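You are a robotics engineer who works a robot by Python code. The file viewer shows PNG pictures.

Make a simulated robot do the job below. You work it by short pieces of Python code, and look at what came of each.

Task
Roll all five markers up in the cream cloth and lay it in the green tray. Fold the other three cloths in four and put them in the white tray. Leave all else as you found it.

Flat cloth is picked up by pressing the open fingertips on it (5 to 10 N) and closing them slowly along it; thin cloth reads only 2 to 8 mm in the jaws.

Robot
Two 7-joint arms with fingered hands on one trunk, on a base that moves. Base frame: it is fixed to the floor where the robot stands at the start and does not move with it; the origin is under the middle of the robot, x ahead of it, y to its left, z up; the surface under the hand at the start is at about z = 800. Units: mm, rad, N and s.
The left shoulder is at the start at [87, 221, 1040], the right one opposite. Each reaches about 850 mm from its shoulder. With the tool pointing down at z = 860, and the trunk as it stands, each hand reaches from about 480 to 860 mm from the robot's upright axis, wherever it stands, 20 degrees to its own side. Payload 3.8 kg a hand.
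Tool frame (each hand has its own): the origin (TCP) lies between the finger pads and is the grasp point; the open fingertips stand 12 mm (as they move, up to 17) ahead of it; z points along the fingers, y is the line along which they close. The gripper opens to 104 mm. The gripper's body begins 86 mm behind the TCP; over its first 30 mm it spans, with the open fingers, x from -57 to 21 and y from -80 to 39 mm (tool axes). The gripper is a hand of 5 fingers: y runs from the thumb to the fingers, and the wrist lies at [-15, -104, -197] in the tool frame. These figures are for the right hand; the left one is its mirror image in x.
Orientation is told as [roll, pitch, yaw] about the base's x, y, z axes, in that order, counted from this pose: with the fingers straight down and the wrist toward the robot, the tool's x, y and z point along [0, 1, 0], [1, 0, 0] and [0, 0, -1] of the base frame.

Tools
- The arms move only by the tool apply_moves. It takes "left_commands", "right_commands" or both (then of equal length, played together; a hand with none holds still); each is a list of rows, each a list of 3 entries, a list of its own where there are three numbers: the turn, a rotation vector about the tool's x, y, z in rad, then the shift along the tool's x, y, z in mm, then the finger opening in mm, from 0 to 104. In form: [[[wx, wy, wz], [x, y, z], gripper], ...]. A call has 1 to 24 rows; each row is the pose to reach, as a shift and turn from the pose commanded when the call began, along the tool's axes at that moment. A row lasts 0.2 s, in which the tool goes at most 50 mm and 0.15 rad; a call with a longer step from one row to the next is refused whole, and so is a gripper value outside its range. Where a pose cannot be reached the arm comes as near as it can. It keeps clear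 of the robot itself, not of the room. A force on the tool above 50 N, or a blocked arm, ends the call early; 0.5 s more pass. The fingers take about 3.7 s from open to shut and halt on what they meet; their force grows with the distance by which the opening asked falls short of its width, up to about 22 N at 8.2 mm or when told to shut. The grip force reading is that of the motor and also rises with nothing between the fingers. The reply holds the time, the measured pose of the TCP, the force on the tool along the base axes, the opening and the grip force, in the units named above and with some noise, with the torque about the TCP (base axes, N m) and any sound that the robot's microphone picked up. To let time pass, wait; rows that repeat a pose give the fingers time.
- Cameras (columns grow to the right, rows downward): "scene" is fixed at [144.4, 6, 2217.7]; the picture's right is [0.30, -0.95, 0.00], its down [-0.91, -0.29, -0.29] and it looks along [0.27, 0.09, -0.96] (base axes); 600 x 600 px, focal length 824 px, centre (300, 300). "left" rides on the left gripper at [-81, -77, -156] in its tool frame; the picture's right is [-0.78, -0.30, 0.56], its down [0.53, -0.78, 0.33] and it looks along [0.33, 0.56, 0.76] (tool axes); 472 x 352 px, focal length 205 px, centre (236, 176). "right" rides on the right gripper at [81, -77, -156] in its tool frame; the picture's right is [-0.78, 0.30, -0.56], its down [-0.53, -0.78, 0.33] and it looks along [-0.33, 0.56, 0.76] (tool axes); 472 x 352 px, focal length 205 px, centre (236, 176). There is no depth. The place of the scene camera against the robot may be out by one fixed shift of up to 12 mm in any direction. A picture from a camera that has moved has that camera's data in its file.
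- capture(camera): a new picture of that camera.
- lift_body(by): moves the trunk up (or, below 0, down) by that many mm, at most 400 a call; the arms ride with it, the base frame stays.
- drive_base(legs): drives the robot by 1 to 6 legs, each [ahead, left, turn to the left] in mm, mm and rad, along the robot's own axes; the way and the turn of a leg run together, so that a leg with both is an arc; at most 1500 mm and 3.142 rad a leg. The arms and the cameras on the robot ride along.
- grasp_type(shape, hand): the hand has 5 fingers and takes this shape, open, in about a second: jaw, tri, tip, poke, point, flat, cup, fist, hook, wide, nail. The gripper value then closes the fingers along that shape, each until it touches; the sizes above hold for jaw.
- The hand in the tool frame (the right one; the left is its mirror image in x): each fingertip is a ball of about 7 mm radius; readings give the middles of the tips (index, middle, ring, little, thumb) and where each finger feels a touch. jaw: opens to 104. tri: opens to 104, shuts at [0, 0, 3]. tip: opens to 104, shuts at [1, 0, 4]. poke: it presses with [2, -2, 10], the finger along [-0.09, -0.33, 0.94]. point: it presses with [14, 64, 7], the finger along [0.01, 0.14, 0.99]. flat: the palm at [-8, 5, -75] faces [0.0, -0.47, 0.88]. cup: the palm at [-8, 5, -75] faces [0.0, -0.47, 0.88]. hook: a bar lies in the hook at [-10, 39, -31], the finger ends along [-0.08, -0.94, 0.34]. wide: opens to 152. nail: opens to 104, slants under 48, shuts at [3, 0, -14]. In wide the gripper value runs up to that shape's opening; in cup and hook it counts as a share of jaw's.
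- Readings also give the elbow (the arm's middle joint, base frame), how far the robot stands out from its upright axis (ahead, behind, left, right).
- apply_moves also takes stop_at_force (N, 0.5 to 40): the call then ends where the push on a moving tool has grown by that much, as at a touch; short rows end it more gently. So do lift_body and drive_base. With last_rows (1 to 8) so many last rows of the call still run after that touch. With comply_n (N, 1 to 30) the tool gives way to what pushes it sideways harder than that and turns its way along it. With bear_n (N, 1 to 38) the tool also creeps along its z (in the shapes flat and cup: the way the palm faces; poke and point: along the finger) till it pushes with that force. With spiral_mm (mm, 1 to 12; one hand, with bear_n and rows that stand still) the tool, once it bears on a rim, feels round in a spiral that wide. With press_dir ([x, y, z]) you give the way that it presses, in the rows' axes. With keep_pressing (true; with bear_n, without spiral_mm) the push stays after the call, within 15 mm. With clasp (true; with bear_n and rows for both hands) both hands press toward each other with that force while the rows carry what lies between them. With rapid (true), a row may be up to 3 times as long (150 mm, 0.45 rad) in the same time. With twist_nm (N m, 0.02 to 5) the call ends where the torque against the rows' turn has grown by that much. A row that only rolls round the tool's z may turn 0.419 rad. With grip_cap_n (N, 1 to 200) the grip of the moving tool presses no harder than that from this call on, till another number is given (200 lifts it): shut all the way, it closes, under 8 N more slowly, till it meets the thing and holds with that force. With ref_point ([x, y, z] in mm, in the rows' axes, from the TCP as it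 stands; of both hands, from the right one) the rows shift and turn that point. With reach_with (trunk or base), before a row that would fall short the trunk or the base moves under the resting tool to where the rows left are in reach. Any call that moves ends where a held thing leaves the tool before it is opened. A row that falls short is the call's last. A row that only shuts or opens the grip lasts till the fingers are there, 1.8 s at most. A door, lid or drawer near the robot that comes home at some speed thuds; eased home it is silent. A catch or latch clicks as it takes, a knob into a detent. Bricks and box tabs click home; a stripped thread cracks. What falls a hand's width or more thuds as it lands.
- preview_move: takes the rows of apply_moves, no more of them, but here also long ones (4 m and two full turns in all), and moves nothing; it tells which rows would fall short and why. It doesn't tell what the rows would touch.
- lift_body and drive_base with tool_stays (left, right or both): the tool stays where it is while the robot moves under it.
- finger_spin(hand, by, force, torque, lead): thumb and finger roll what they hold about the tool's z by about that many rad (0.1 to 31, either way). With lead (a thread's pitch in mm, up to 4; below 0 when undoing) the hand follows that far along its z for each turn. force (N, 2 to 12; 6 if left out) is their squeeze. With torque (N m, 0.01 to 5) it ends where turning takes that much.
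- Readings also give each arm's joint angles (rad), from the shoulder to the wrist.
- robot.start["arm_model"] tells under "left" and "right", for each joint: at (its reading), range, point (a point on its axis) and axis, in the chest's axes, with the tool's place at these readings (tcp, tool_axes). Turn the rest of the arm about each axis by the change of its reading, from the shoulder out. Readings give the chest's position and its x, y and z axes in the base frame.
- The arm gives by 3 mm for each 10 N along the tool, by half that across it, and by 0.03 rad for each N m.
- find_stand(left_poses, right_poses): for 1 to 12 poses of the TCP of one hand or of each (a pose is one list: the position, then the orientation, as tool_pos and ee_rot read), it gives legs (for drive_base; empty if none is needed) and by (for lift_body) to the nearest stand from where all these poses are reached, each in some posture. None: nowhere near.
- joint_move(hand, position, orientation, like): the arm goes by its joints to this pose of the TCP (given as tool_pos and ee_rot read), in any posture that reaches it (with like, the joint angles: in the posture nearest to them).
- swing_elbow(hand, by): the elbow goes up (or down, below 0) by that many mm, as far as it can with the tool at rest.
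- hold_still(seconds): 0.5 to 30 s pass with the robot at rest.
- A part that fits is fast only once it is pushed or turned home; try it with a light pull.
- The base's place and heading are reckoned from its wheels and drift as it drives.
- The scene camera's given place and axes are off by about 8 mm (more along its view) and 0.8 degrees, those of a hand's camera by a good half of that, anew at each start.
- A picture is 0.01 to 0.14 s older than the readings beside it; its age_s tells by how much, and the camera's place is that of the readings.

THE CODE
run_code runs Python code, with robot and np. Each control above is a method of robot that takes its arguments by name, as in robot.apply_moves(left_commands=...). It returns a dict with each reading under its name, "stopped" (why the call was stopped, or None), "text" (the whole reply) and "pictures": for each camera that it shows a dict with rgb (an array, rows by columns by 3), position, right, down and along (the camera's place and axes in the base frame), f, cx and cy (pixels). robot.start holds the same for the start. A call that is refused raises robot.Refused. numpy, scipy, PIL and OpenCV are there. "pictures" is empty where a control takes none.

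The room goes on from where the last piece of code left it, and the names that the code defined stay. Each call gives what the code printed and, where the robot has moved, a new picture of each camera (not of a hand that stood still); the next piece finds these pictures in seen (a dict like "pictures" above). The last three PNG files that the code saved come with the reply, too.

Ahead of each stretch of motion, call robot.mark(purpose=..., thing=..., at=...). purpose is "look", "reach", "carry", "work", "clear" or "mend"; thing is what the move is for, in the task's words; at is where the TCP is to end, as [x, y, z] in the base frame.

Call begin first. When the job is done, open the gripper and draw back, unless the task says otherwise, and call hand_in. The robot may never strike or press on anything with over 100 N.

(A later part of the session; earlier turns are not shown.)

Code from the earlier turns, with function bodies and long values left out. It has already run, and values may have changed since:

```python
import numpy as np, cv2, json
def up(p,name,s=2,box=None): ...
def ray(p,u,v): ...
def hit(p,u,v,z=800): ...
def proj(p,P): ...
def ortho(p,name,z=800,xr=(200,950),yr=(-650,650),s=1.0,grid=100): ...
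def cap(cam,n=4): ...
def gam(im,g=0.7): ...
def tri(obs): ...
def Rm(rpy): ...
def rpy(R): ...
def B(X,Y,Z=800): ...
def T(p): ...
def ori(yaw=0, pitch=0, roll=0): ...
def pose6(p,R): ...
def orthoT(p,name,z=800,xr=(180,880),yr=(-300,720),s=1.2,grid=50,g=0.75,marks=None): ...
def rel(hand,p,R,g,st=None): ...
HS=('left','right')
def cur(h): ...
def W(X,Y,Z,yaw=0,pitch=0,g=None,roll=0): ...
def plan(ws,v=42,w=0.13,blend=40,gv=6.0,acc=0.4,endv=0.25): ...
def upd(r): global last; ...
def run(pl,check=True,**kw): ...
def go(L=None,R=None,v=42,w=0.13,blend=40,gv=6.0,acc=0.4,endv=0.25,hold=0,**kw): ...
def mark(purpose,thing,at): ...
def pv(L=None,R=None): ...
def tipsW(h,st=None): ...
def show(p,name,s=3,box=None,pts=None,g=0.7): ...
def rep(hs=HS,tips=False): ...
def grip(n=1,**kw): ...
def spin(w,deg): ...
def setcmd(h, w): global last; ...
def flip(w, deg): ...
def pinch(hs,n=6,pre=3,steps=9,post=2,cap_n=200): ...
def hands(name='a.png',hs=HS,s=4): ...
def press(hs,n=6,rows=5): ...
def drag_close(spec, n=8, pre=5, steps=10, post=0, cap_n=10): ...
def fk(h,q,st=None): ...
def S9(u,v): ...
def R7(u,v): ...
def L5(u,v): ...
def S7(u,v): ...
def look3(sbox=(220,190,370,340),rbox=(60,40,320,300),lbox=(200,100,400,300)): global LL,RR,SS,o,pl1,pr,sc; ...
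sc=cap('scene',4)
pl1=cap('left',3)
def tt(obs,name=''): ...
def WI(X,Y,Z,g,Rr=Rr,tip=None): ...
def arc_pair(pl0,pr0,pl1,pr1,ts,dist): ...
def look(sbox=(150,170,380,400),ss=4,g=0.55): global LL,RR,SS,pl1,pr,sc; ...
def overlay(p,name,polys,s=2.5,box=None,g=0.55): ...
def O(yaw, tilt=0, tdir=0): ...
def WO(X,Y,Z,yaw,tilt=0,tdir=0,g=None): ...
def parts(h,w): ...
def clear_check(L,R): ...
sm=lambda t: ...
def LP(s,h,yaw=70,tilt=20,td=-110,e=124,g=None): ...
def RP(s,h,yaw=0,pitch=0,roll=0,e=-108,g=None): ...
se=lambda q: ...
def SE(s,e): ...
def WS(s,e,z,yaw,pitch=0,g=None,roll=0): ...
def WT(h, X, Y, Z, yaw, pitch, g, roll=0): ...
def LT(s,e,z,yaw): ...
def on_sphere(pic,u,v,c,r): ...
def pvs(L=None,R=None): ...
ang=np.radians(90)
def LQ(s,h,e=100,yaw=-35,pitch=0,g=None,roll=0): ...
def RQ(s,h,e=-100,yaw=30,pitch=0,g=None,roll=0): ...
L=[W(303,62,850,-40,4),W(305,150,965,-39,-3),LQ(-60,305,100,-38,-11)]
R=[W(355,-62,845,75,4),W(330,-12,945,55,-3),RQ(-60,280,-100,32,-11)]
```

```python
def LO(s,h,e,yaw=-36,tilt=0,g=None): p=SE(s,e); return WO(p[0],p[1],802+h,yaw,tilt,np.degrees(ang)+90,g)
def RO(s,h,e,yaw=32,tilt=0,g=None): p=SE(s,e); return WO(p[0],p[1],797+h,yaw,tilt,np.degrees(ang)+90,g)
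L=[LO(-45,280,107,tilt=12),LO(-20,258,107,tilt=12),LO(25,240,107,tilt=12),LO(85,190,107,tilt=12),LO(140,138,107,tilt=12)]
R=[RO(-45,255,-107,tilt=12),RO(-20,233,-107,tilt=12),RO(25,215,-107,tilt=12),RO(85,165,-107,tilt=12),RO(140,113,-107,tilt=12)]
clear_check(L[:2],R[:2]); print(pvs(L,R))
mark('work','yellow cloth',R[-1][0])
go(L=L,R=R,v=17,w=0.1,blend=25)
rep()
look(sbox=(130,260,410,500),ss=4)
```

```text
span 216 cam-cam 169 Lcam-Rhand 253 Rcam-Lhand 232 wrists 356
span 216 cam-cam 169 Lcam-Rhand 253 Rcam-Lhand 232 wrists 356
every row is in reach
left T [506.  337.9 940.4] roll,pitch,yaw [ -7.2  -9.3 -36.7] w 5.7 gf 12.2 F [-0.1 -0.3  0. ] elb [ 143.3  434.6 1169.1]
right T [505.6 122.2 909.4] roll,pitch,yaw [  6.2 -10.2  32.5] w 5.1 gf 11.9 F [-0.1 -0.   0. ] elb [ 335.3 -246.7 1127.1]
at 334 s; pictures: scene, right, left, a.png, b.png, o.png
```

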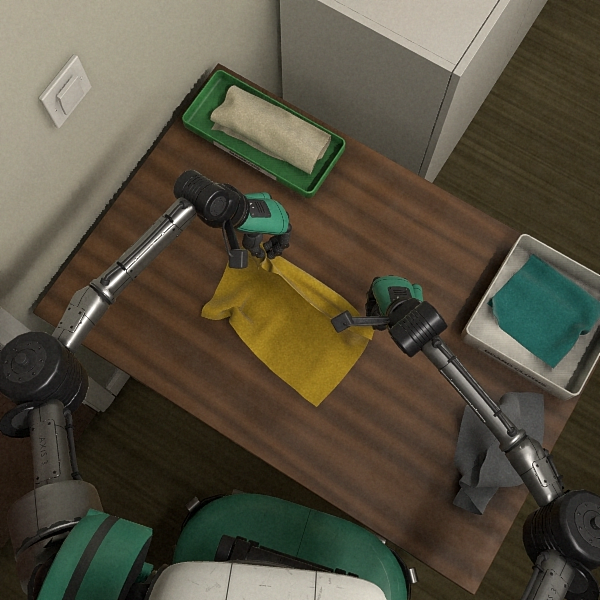

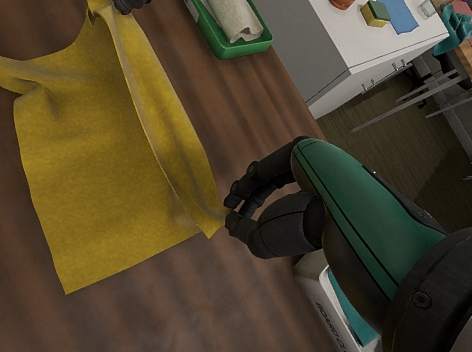

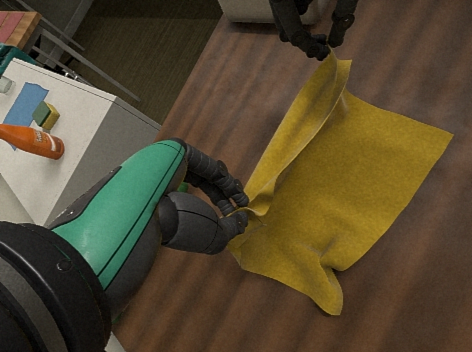

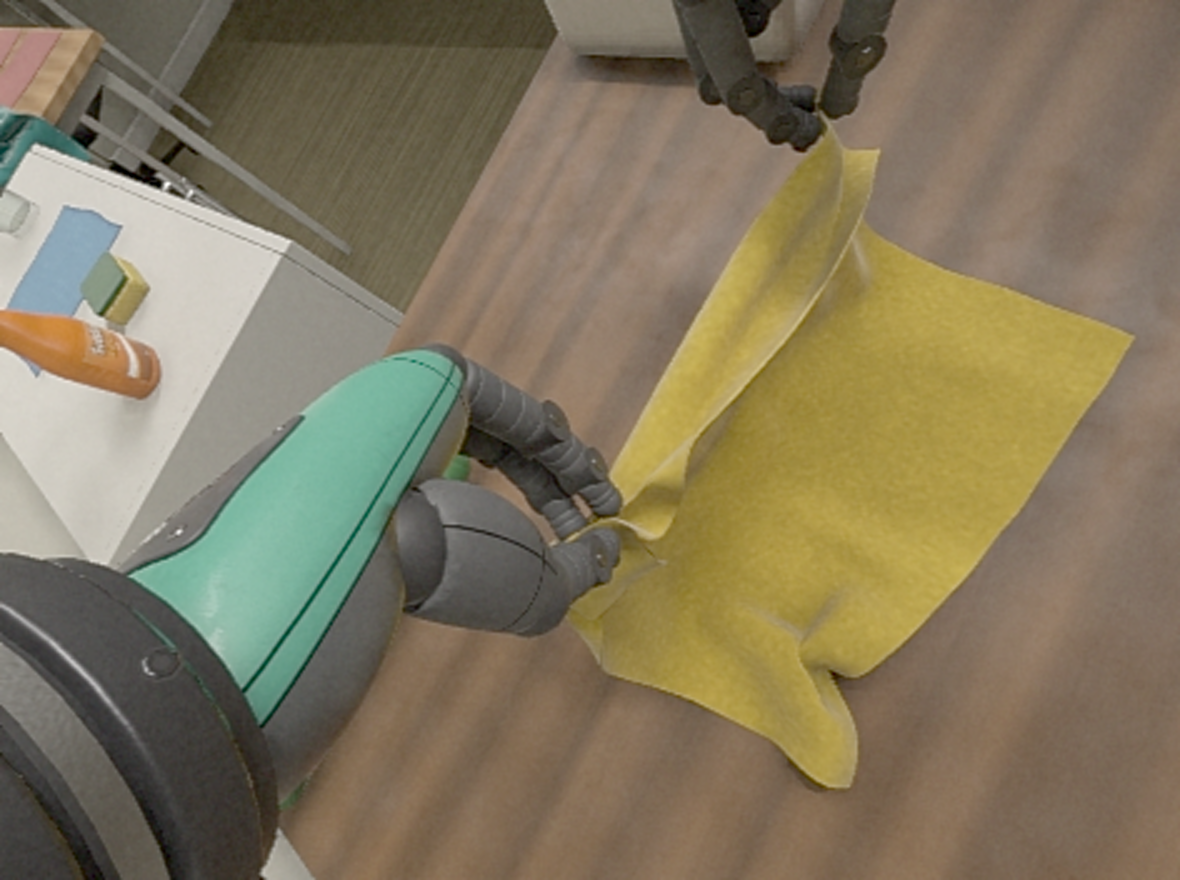

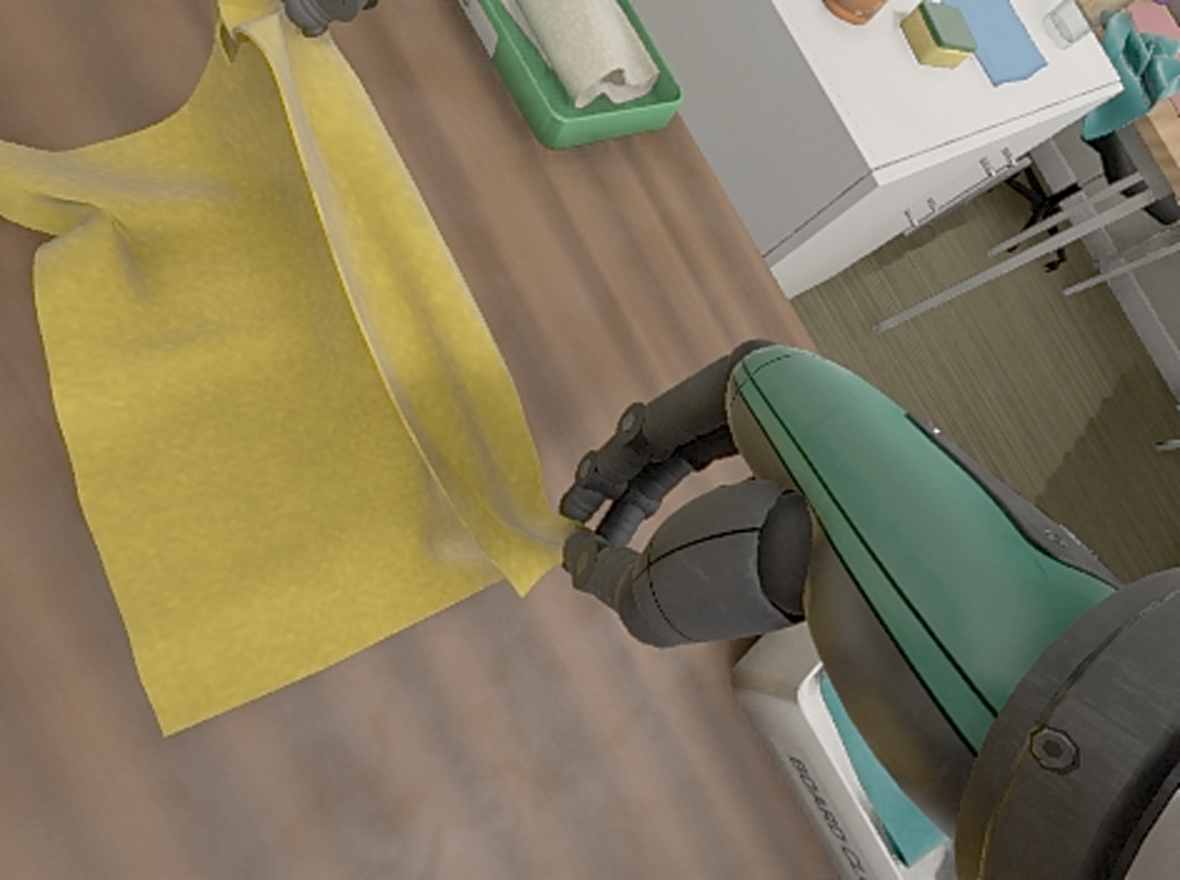

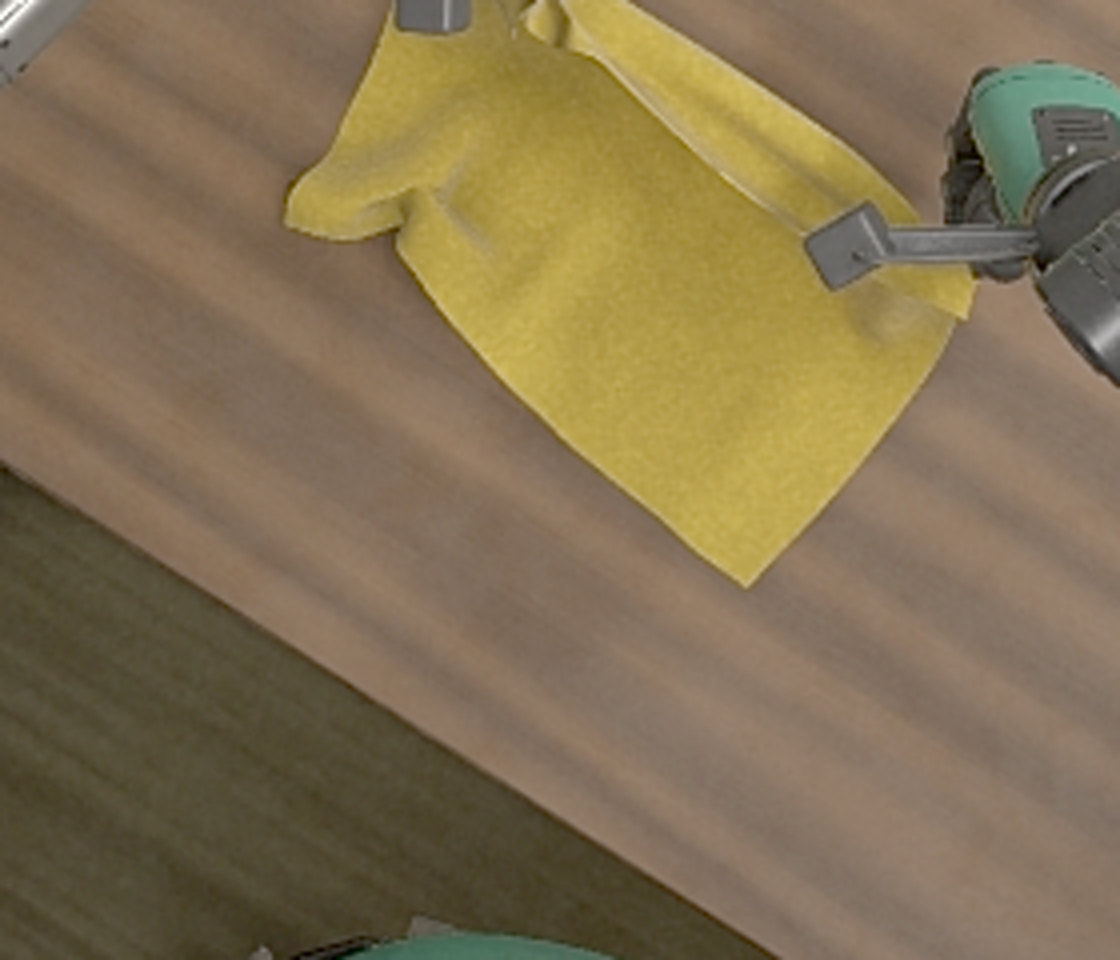

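```python
for nm,(u,v) in dict(C=(749,588),mid=(560,435),pk=(398,248),Bq=(287,223),Bs=(320,160),ledge=(385,20),redge=(925,375)).items():
    q=T(hit(*SS(u,v),804)); print('scene',nm,q,se(q))
for nm,(u,v) in dict(C=(1133,338),mid=(1000,535),pk=(860,678),Bq=(850,788),Bs=(770,740),ledge=(610,672),redge=(930,265)).items():
    q=T(hit(*LL(u,v),805)); print('left',nm,q,se(q))
q=T(hit(*RR(166,737),799)); print('right C',q,se(q))
tt([LL(879,151),RR(524,597),SS(966,320)],'right tip'); tt([LL(665,563),RR(231,62),SS(514,38)],'left tip')
show(pl1,'a.png',8,(260,220,380,330),None,g=0.55); orthoT(sc,'o.png',804,(280,600),(60,440),3,g=0.6)
```

```text
scene C [349.8 139.1 804. ] (-15.2, -90.9)
scene mid [363.2 244.3 804. ] (-1.8, 14.3)
scene pk [396.3 350.9 804. ] (31.3, 120.9)
scene Bq [379.8 399.2 804. ] (14.8, 169.2)
scene Bs [411.9 403.  804. ] (46.9, 173.0)
scene ledge [482.6 414.9 804. ] (117.6, 184.9)
scene redge [470.8 122.9 804. ] (105.8, -107.1)
left C [357.6 139.5 805. ] (-7.4, -90.5)
left mid [373.1 253.8 805. ] (8.1, 23.8)
left pk [400.4 347.5 805. ] (35.4, 117.5)
left Bq [385.5 395.6 805. ] (20.5, 165.6)
left Bs [424.4 398.1 805. ] (59.4, 168.1)
left ledge [515.1 418.2 805. ] (150.1, 188.2)
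left redge [452.9 121.8 805. ] (87.9, -108.2)
right C [345.5 134.5 799. ] (-19.5, -95.5)
right tip [484.5 114.3 878.2] [array([4.8, 0.4]), array([ 1.6, -4.2]), array([ 1.5, -0.3])]
left tip [483.2 337.8 901.1] [array([4. , 3.1]), array([ 3.1, -1.3]), array([ 1.2, -0.7])]
at 334 s; pictures: a.png, o.png
```

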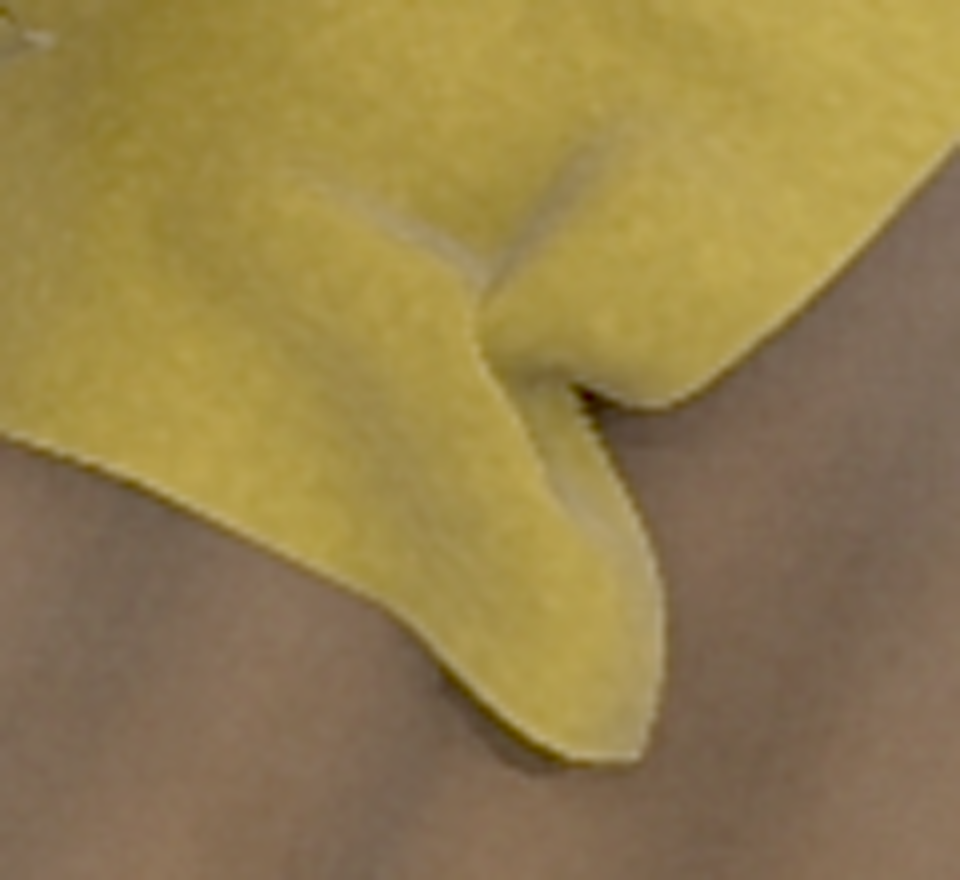

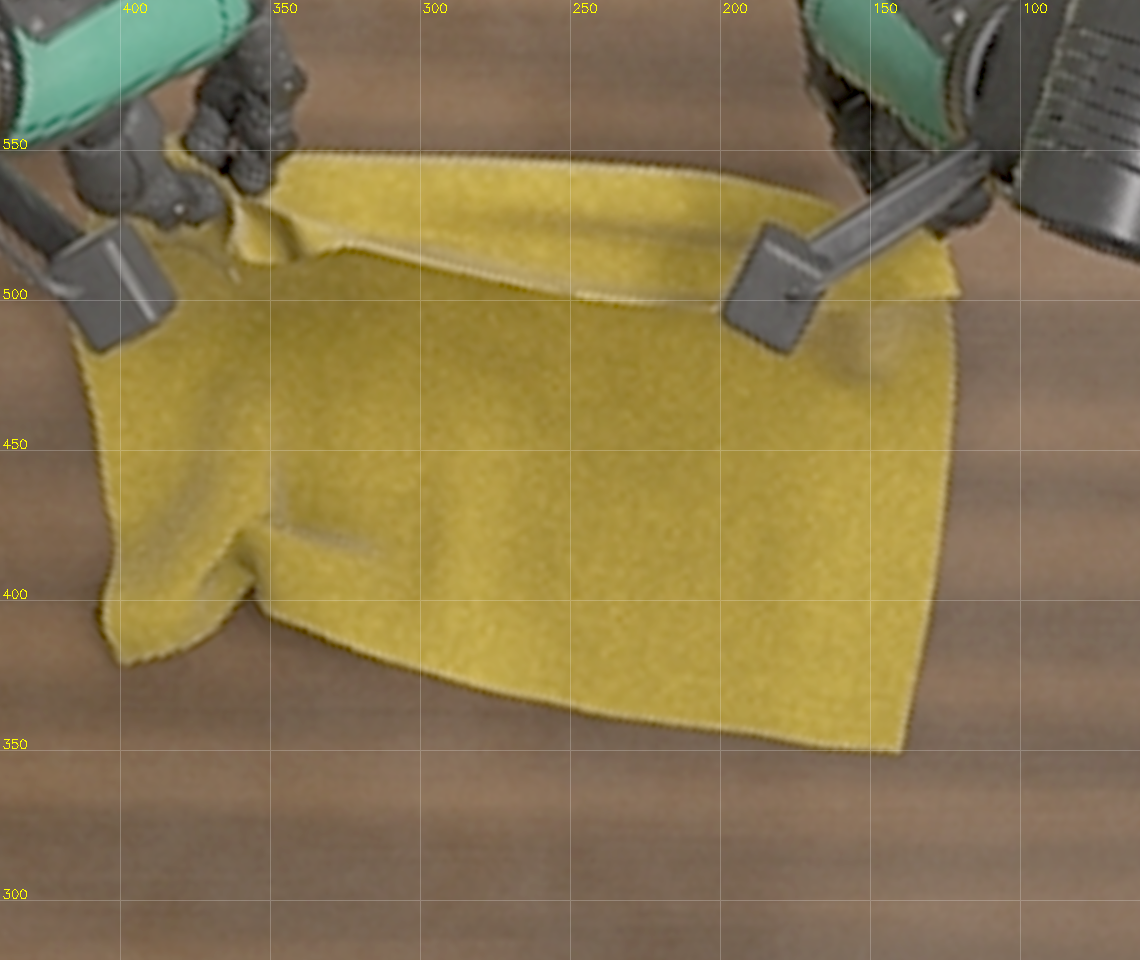

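```python
L=[LO(147,114,112,tilt=16),LO(112,92,116,tilt=23),LO(70,64,120,tilt=30),LO(50,47,122,tilt=32),LO(51,28,122,tilt=32)]
R=[RO(130,99,-103,tilt=16),RO(92,84,-99,tilt=23),RO(50,59,-95,tilt=30),RO(30,44,-93,tilt=32),RO(31,28,-93,tilt=32)]
clear_check(L,R); print(pvs(L,R))
mark('work','yellow cloth',R[-1][0])
go(L=L,R=R,v=16,w=0.1,blend=15)
rep()
look(sbox=(150,220,410,480),ss=4)
```

```text
span 217 cam-cam 169 Lcam-Rhand 249 Rcam-Lhand 240 wrists 357
span 216 cam-cam 168 Lcam-Rhand 247 Rcam-Lhand 242 wrists 357
span 216 cam-cam 168 Lcam-Rhand 247 Rcam-Lhand 241 wrists 357
span 216 cam-cam 168 Lcam-Rhand 247 Rcam-Lhand 242 wrists 357
span 216 cam-cam 168 Lcam-Rhand 246 Rcam-Lhand 243 wrists 357
every row is in reach
left T [415.  352.5 830.2] roll,pitch,yaw [-19.8 -25.8 -40.4] w 6.0 gf 12.1 F [-0.5 -0.4  0.3] elb [ 141.1  420.7 1136.9]
right T [395.6 138.2 825.7] roll,pitch,yaw [ 18.4 -26.7  36.1] w 5.1 gf 11.7 F [-0.4 -0.5 -0.9] elb [ 311.2 -233.6 1084.1]
at 337 s; pictures: scene, right, left, a.png, b.png, o.png
```

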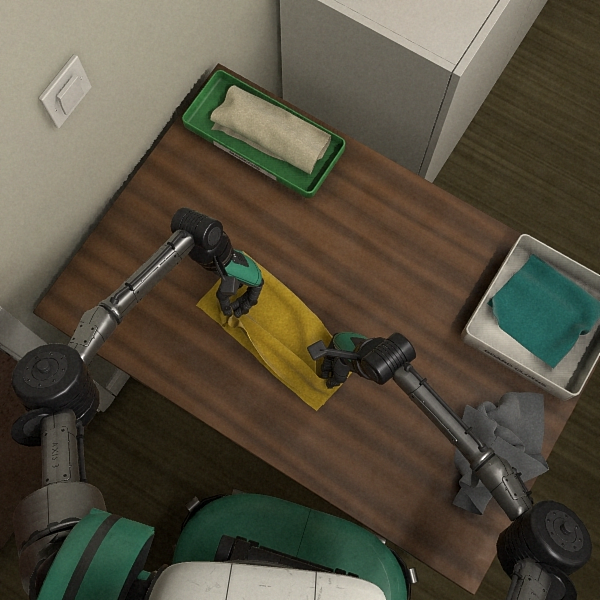

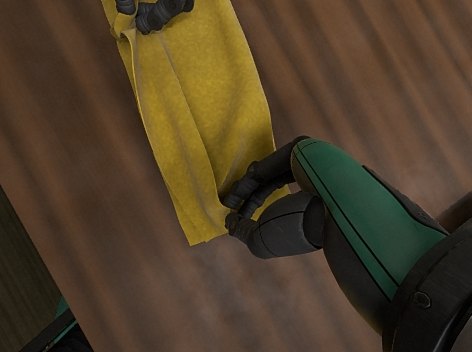

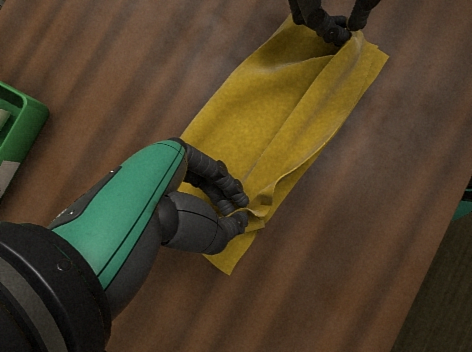

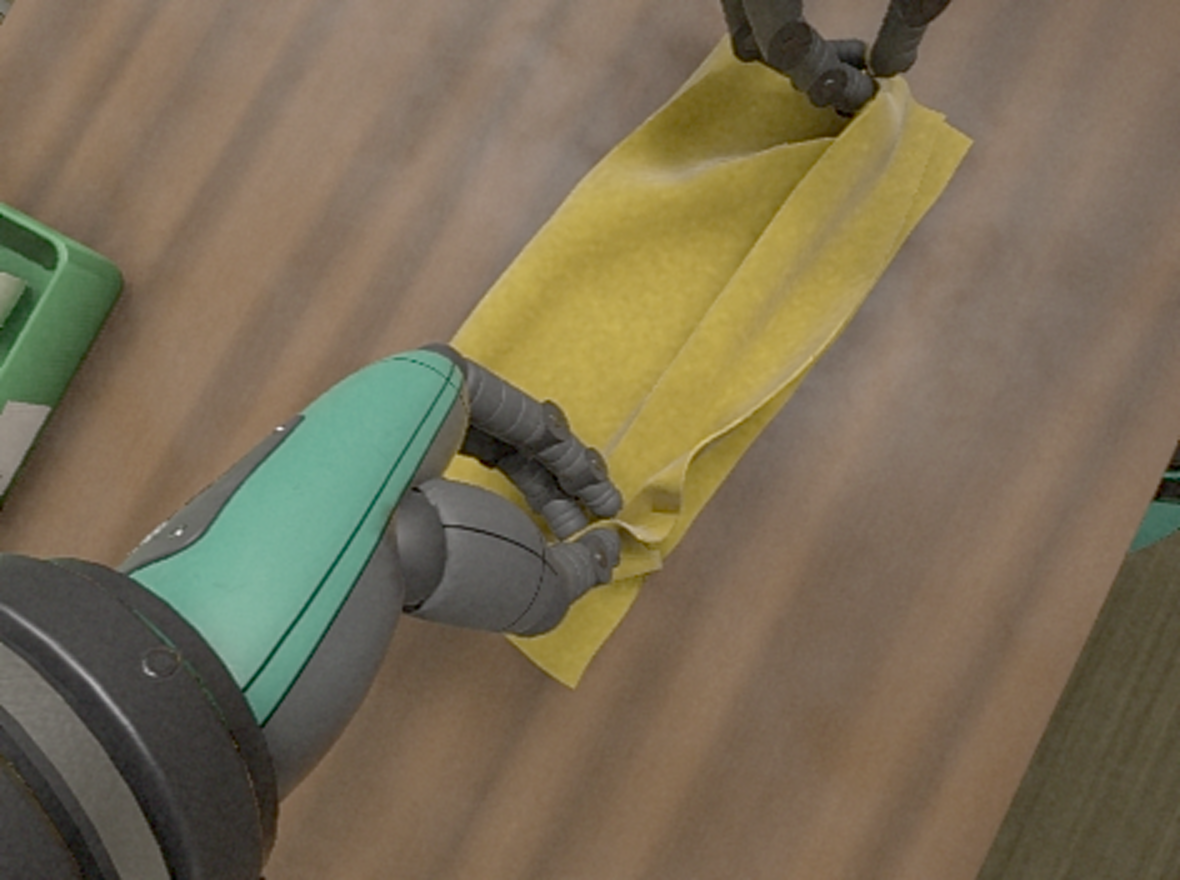

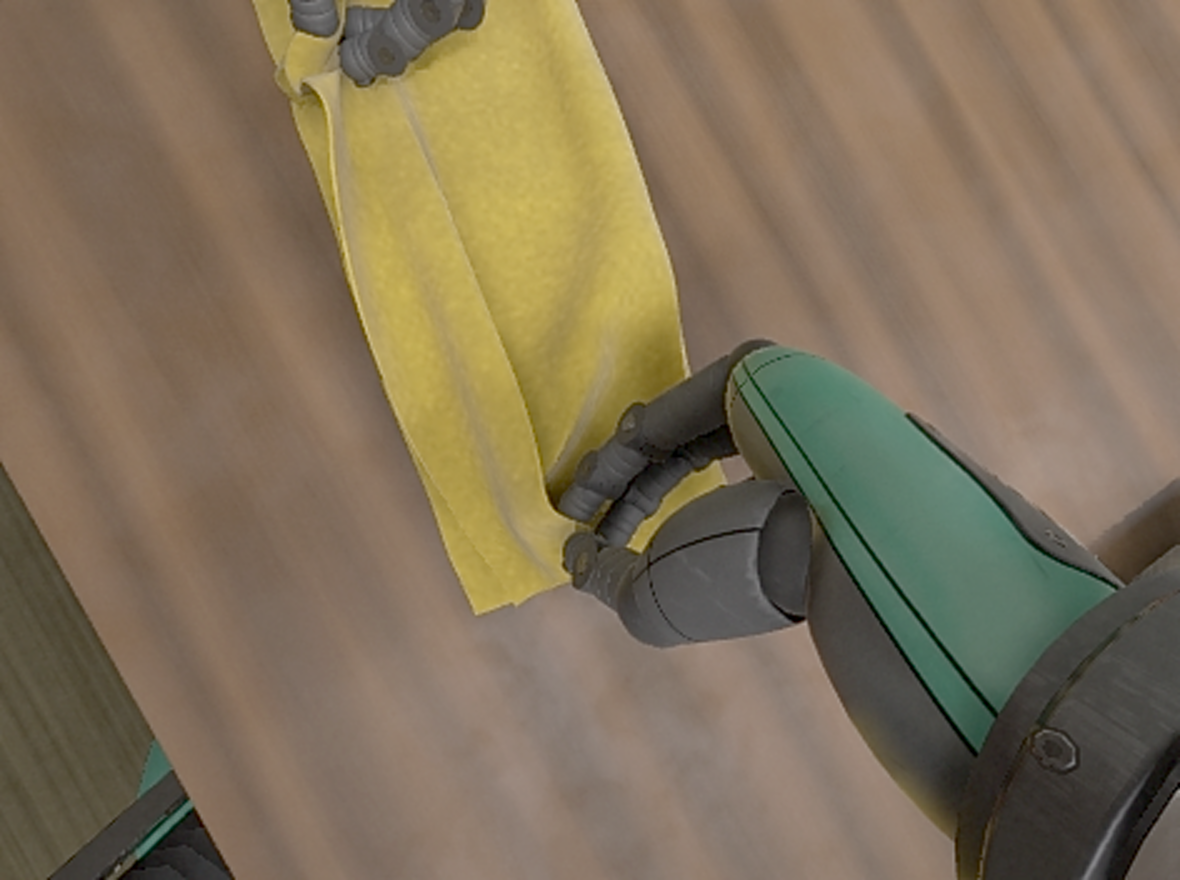

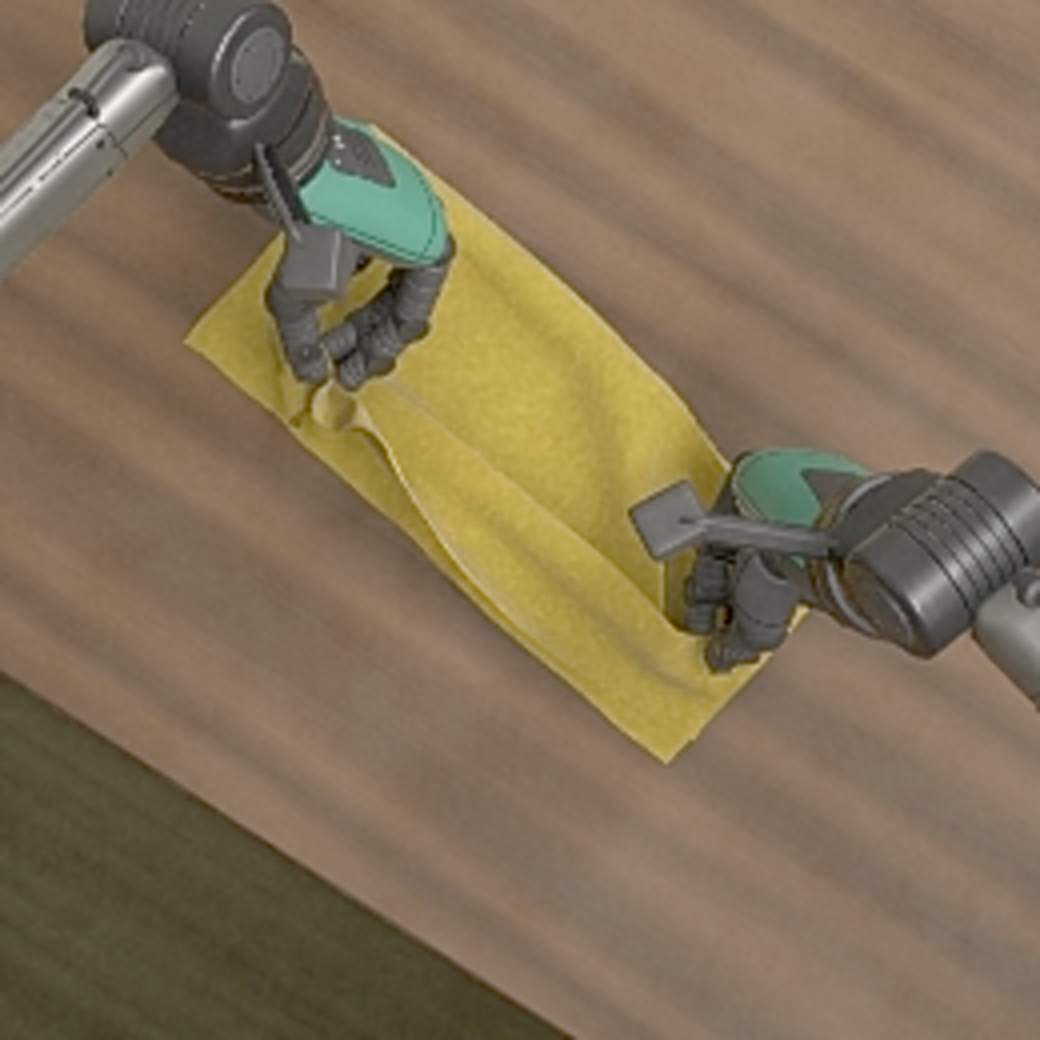

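```python
for nm,(u,v) in dict(B=(184,342),near=(400,520),C=(667,763),Dtip=(695,740),Atip=(297,428),foldL=(372,124),fold1=(560,285),fold2=(670,385),fold3=(730,460),topedge=(560,665),rside=(805,615)).items():
    q=T(hit(*SS(u,v),806)); print('scene',nm,q,se(q))
for nm,(u,v) in dict(C=(476,614),Dtip=(516,604),fold=(724,485),fold2=(672,260),fold1=(578,0)).items():
    q=T(hit(*RR(u,v),802)); print('right',nm,q,se(q))
orthoT(sc,'o.png',806,(300,560),(80,460),3,g=0.6)
```

```text
scene B [389.7 418.  806. ] (24.7, 188.0)
scene near [372.5 291.9 806. ] (7.5, 61.9)
scene C [343.6 136.3 806. ] (-21.4, -93.7)
scene Dtip [358.4 131.3 806. ] (-6.6, -98.7)
scene Atip [383.4 353.3 806. ] (18.4, 123.3)
scene foldL [520.8 403.4 806. ] (155.8, 173.4)
scene fold1 [501.2 289.9 806. ] (136.2, 59.9)
scene fold2 [487.7 223.7 806. ] (122.7, -6.3)
scene fold3 [472.5 183.2 806. ] (107.5, -46.8)
scene topedge [355.2 198.  806. ] (-9.8, -32.0)
scene rside [430.4 119.3 806. ] (65.4, -110.7)
right C [342.  131.4 802. ] (-23.0, -98.6)
right Dtip [357.3 126.3 802. ] (-7.7, -103.7)
right fold [457.4 122.5 802. ] (92.4, -107.5)
right fold2 [489.3 218.8 802. ] (124.3, -11.2)
right fold1 [514. 343. 802.] (149.0, 113.0)
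at 337 s; pictures: o.png
```

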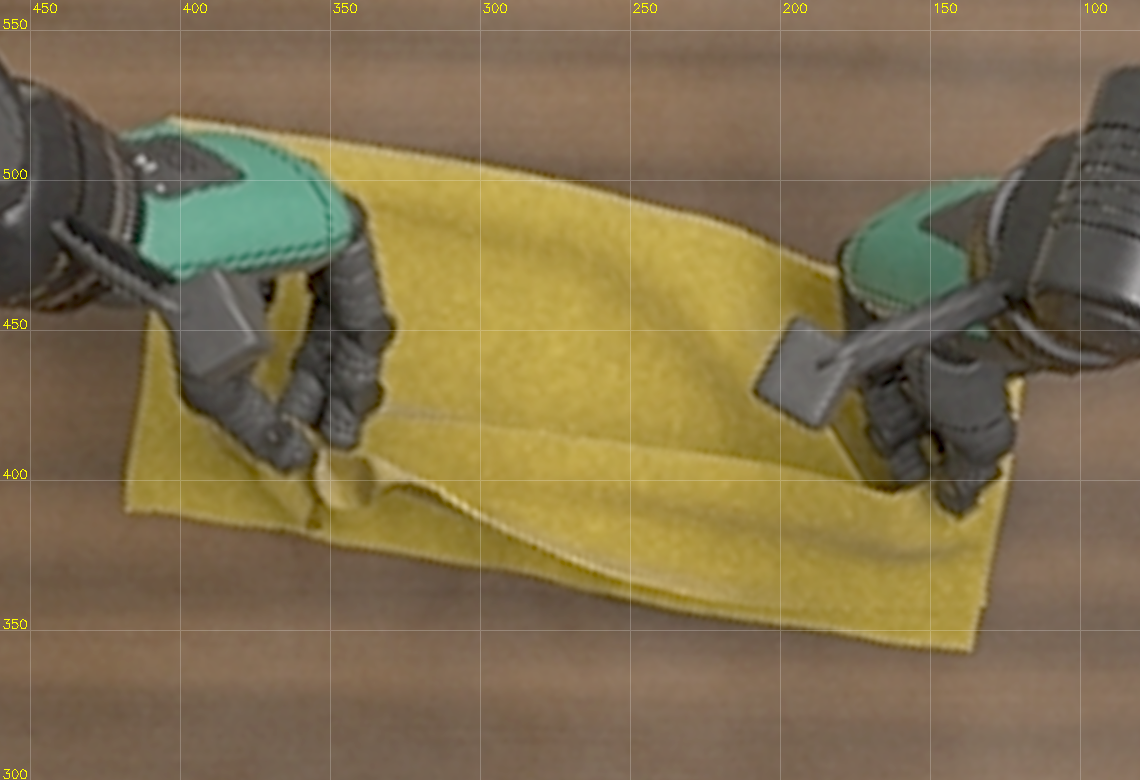

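```python
L=[LO(72,80,120,tilt=26),LO(105,132,117,tilt=18),LO(152,118,113,tilt=14),LO(150,64,114,tilt=20),LO(122,42,118,tilt=28),LO(54,39,124,tilt=32),LO(50,29,124,tilt=32)]
R=[RO(52,78,-96,tilt=26),RO(85,124,-99,tilt=18),RO(134,102,-104,tilt=14),RO(130,58,-103,tilt=20),RO(100,42,-99,tilt=28),RO(27,40,-93,tilt=32),RO(23,29,-93,tilt=32)]
clear_check(L,R); print(pvs(L,R))
mark('mend','yellow cloth',R[-1][0])
go(L=L,R=R,v=18,w=0.1,blend=20)
rep()
look(sbox=(150,220,410,480),ss=4)
orthoT(sc,'o.png',806,(300,560),(80,460),3,g=0.6)
```

```text
span 217 cam-cam 169 Lcam-Rhand 247 Rcam-Lhand 244 wrists 358
span 217 cam-cam 169 Lcam-Rhand 247 Rcam-Lhand 243 wrists 358
span 219 cam-cam 171 Lcam-Rhand 250 Rcam-Lhand 242 wrists 359
span 218 cam-cam 170 Lcam-Rhand 248 Rcam-Lhand 245 wrists 359
span 218 cam-cam 170 Lcam-Rhand 247 Rcam-Lhand 246 wrists 359
span 219 cam-cam 171 Lcam-Rhand 247 Rcam-Lhand 247 wrists 359
span 219 cam-cam 171 Lcam-Rhand 247 Rcam-Lhand 246 wrists 359
every row is in reach
left T [415.5 353.9 831. ] roll,pitch,yaw [-20.4 -25.  -40.4] w 6.0 gf 12.1 F [-0.3 -0.9  0.5] elb [ 140.1  420.4 1136.1]
right T [388.4 136.8 825.9] roll,pitch,yaw [ 18.7 -26.8  36.7] w 5.1 gf 12.0 F [-0.1 -0.  -1.3] elb [ 310.3 -237.  1084.1]
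at 342 s; pictures: scene, right, a.png, b.png, o.png
```

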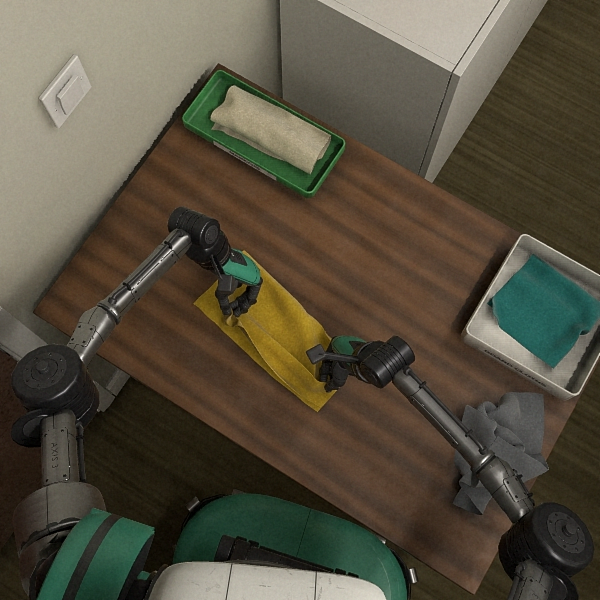

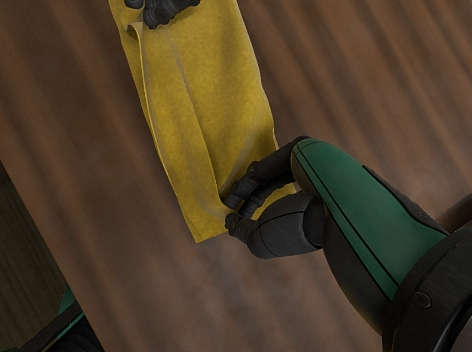

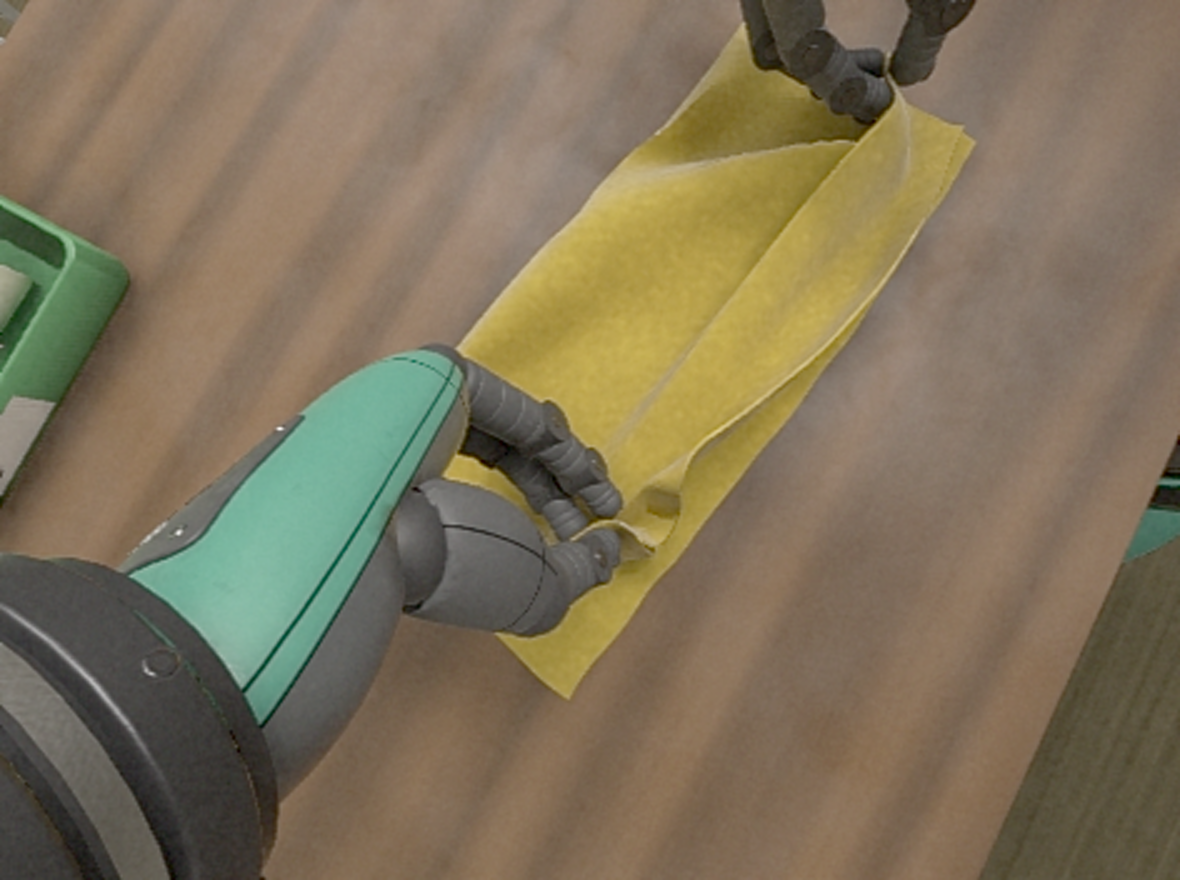

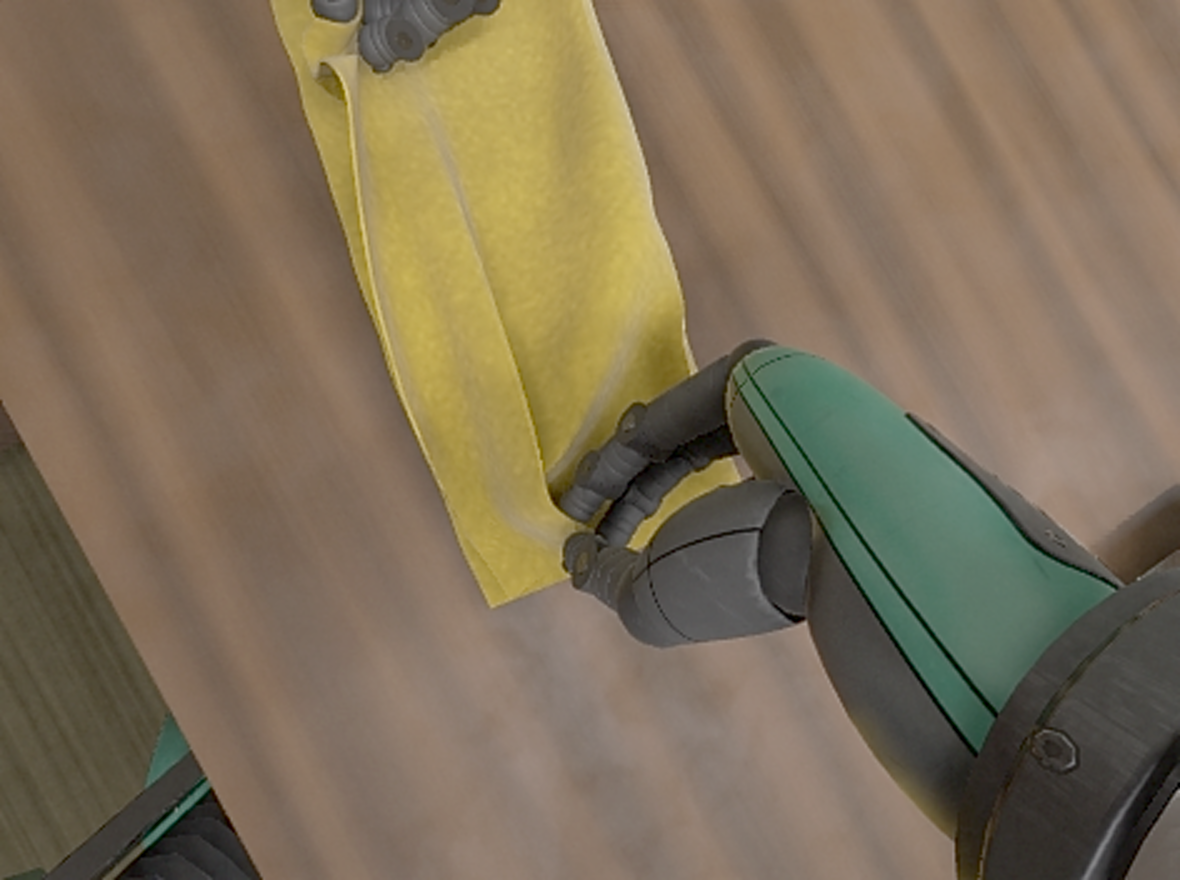

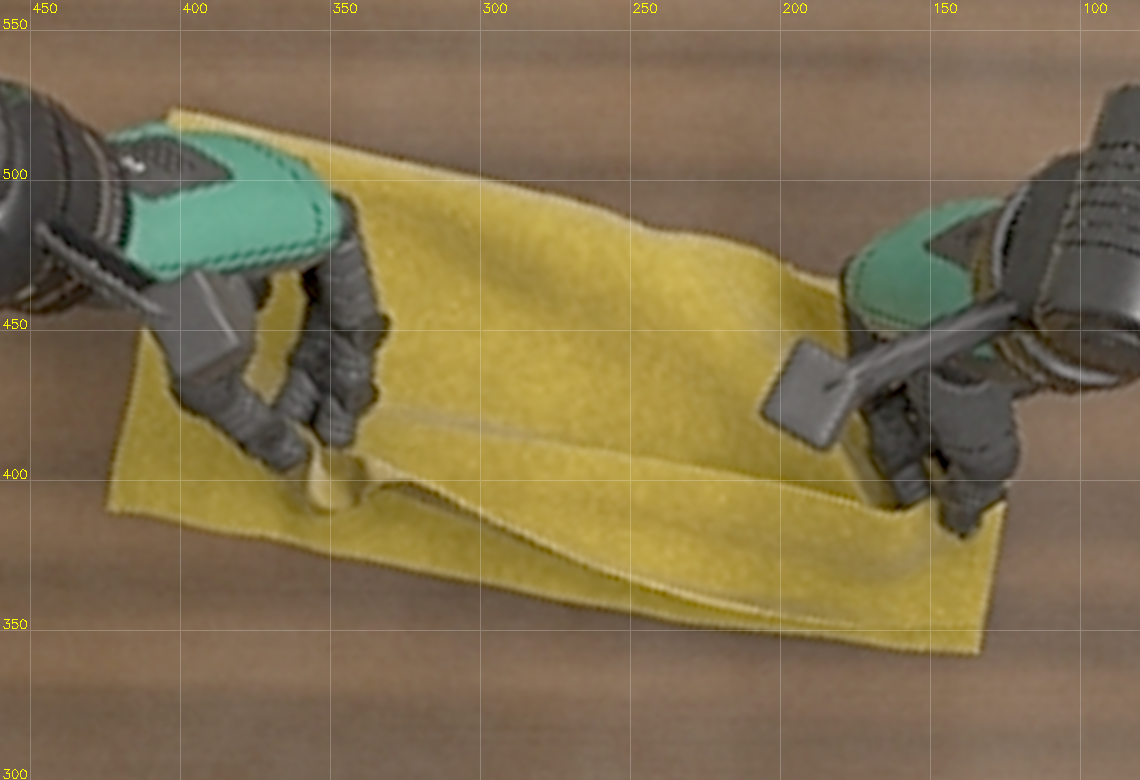

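```python
L=[LO(50,30,124,tilt=30,g=22),LO(50,50,128,tilt=22,g=30),LO(55,100,150,yaw=-45,tilt=5,g=40)]
R=[RO(23,30,-93,tilt=30,g=22),RO(25,50,-93,tilt=22,g=30),RO(45,105,-70,yaw=55,tilt=5,g=46)]
clear_check(L,R); print(pvs(L,R))
mark('clear','yellow cloth',R[-1][0])
go(L=L,R=R,v=22,w=0.12,blend=12,gv=5.5)
rep()
look(sbox=(150,220,410,480),ss=4)
orthoT(sc,'o.png',806,(300,560),(80,460),3,g=0.6)
```

```text
span 219 cam-cam 171 Lcam-Rhand 247 Rcam-Lhand 247 wrists 359
span 222 cam-cam 175 Lcam-Rhand 250 Rcam-Lhand 251 wrists 363
span 220 cam-cam 234 Lcam-Rhand 278 Rcam-Lhand 296 wrists 398
every row is in reach
left T [419.7 379.8 902.8] roll,pitch,yaw [ -3.4  -3.9 -45.4] w 39.6 gf 0.1 F [-0.1  0.1  0.1] elb [  50.8  482.  1160. ]
right T [409.7 160.3 901.9] roll,pitch,yaw [ 3.8 -2.6 55.2] w 44.7 gf 0.2 F [ 0.1 -0.3  0.2] elb [ 327.2 -259.2 1115.1]
at 344 s; pictures: scene, right, left, a.png, b.png, o.png
```

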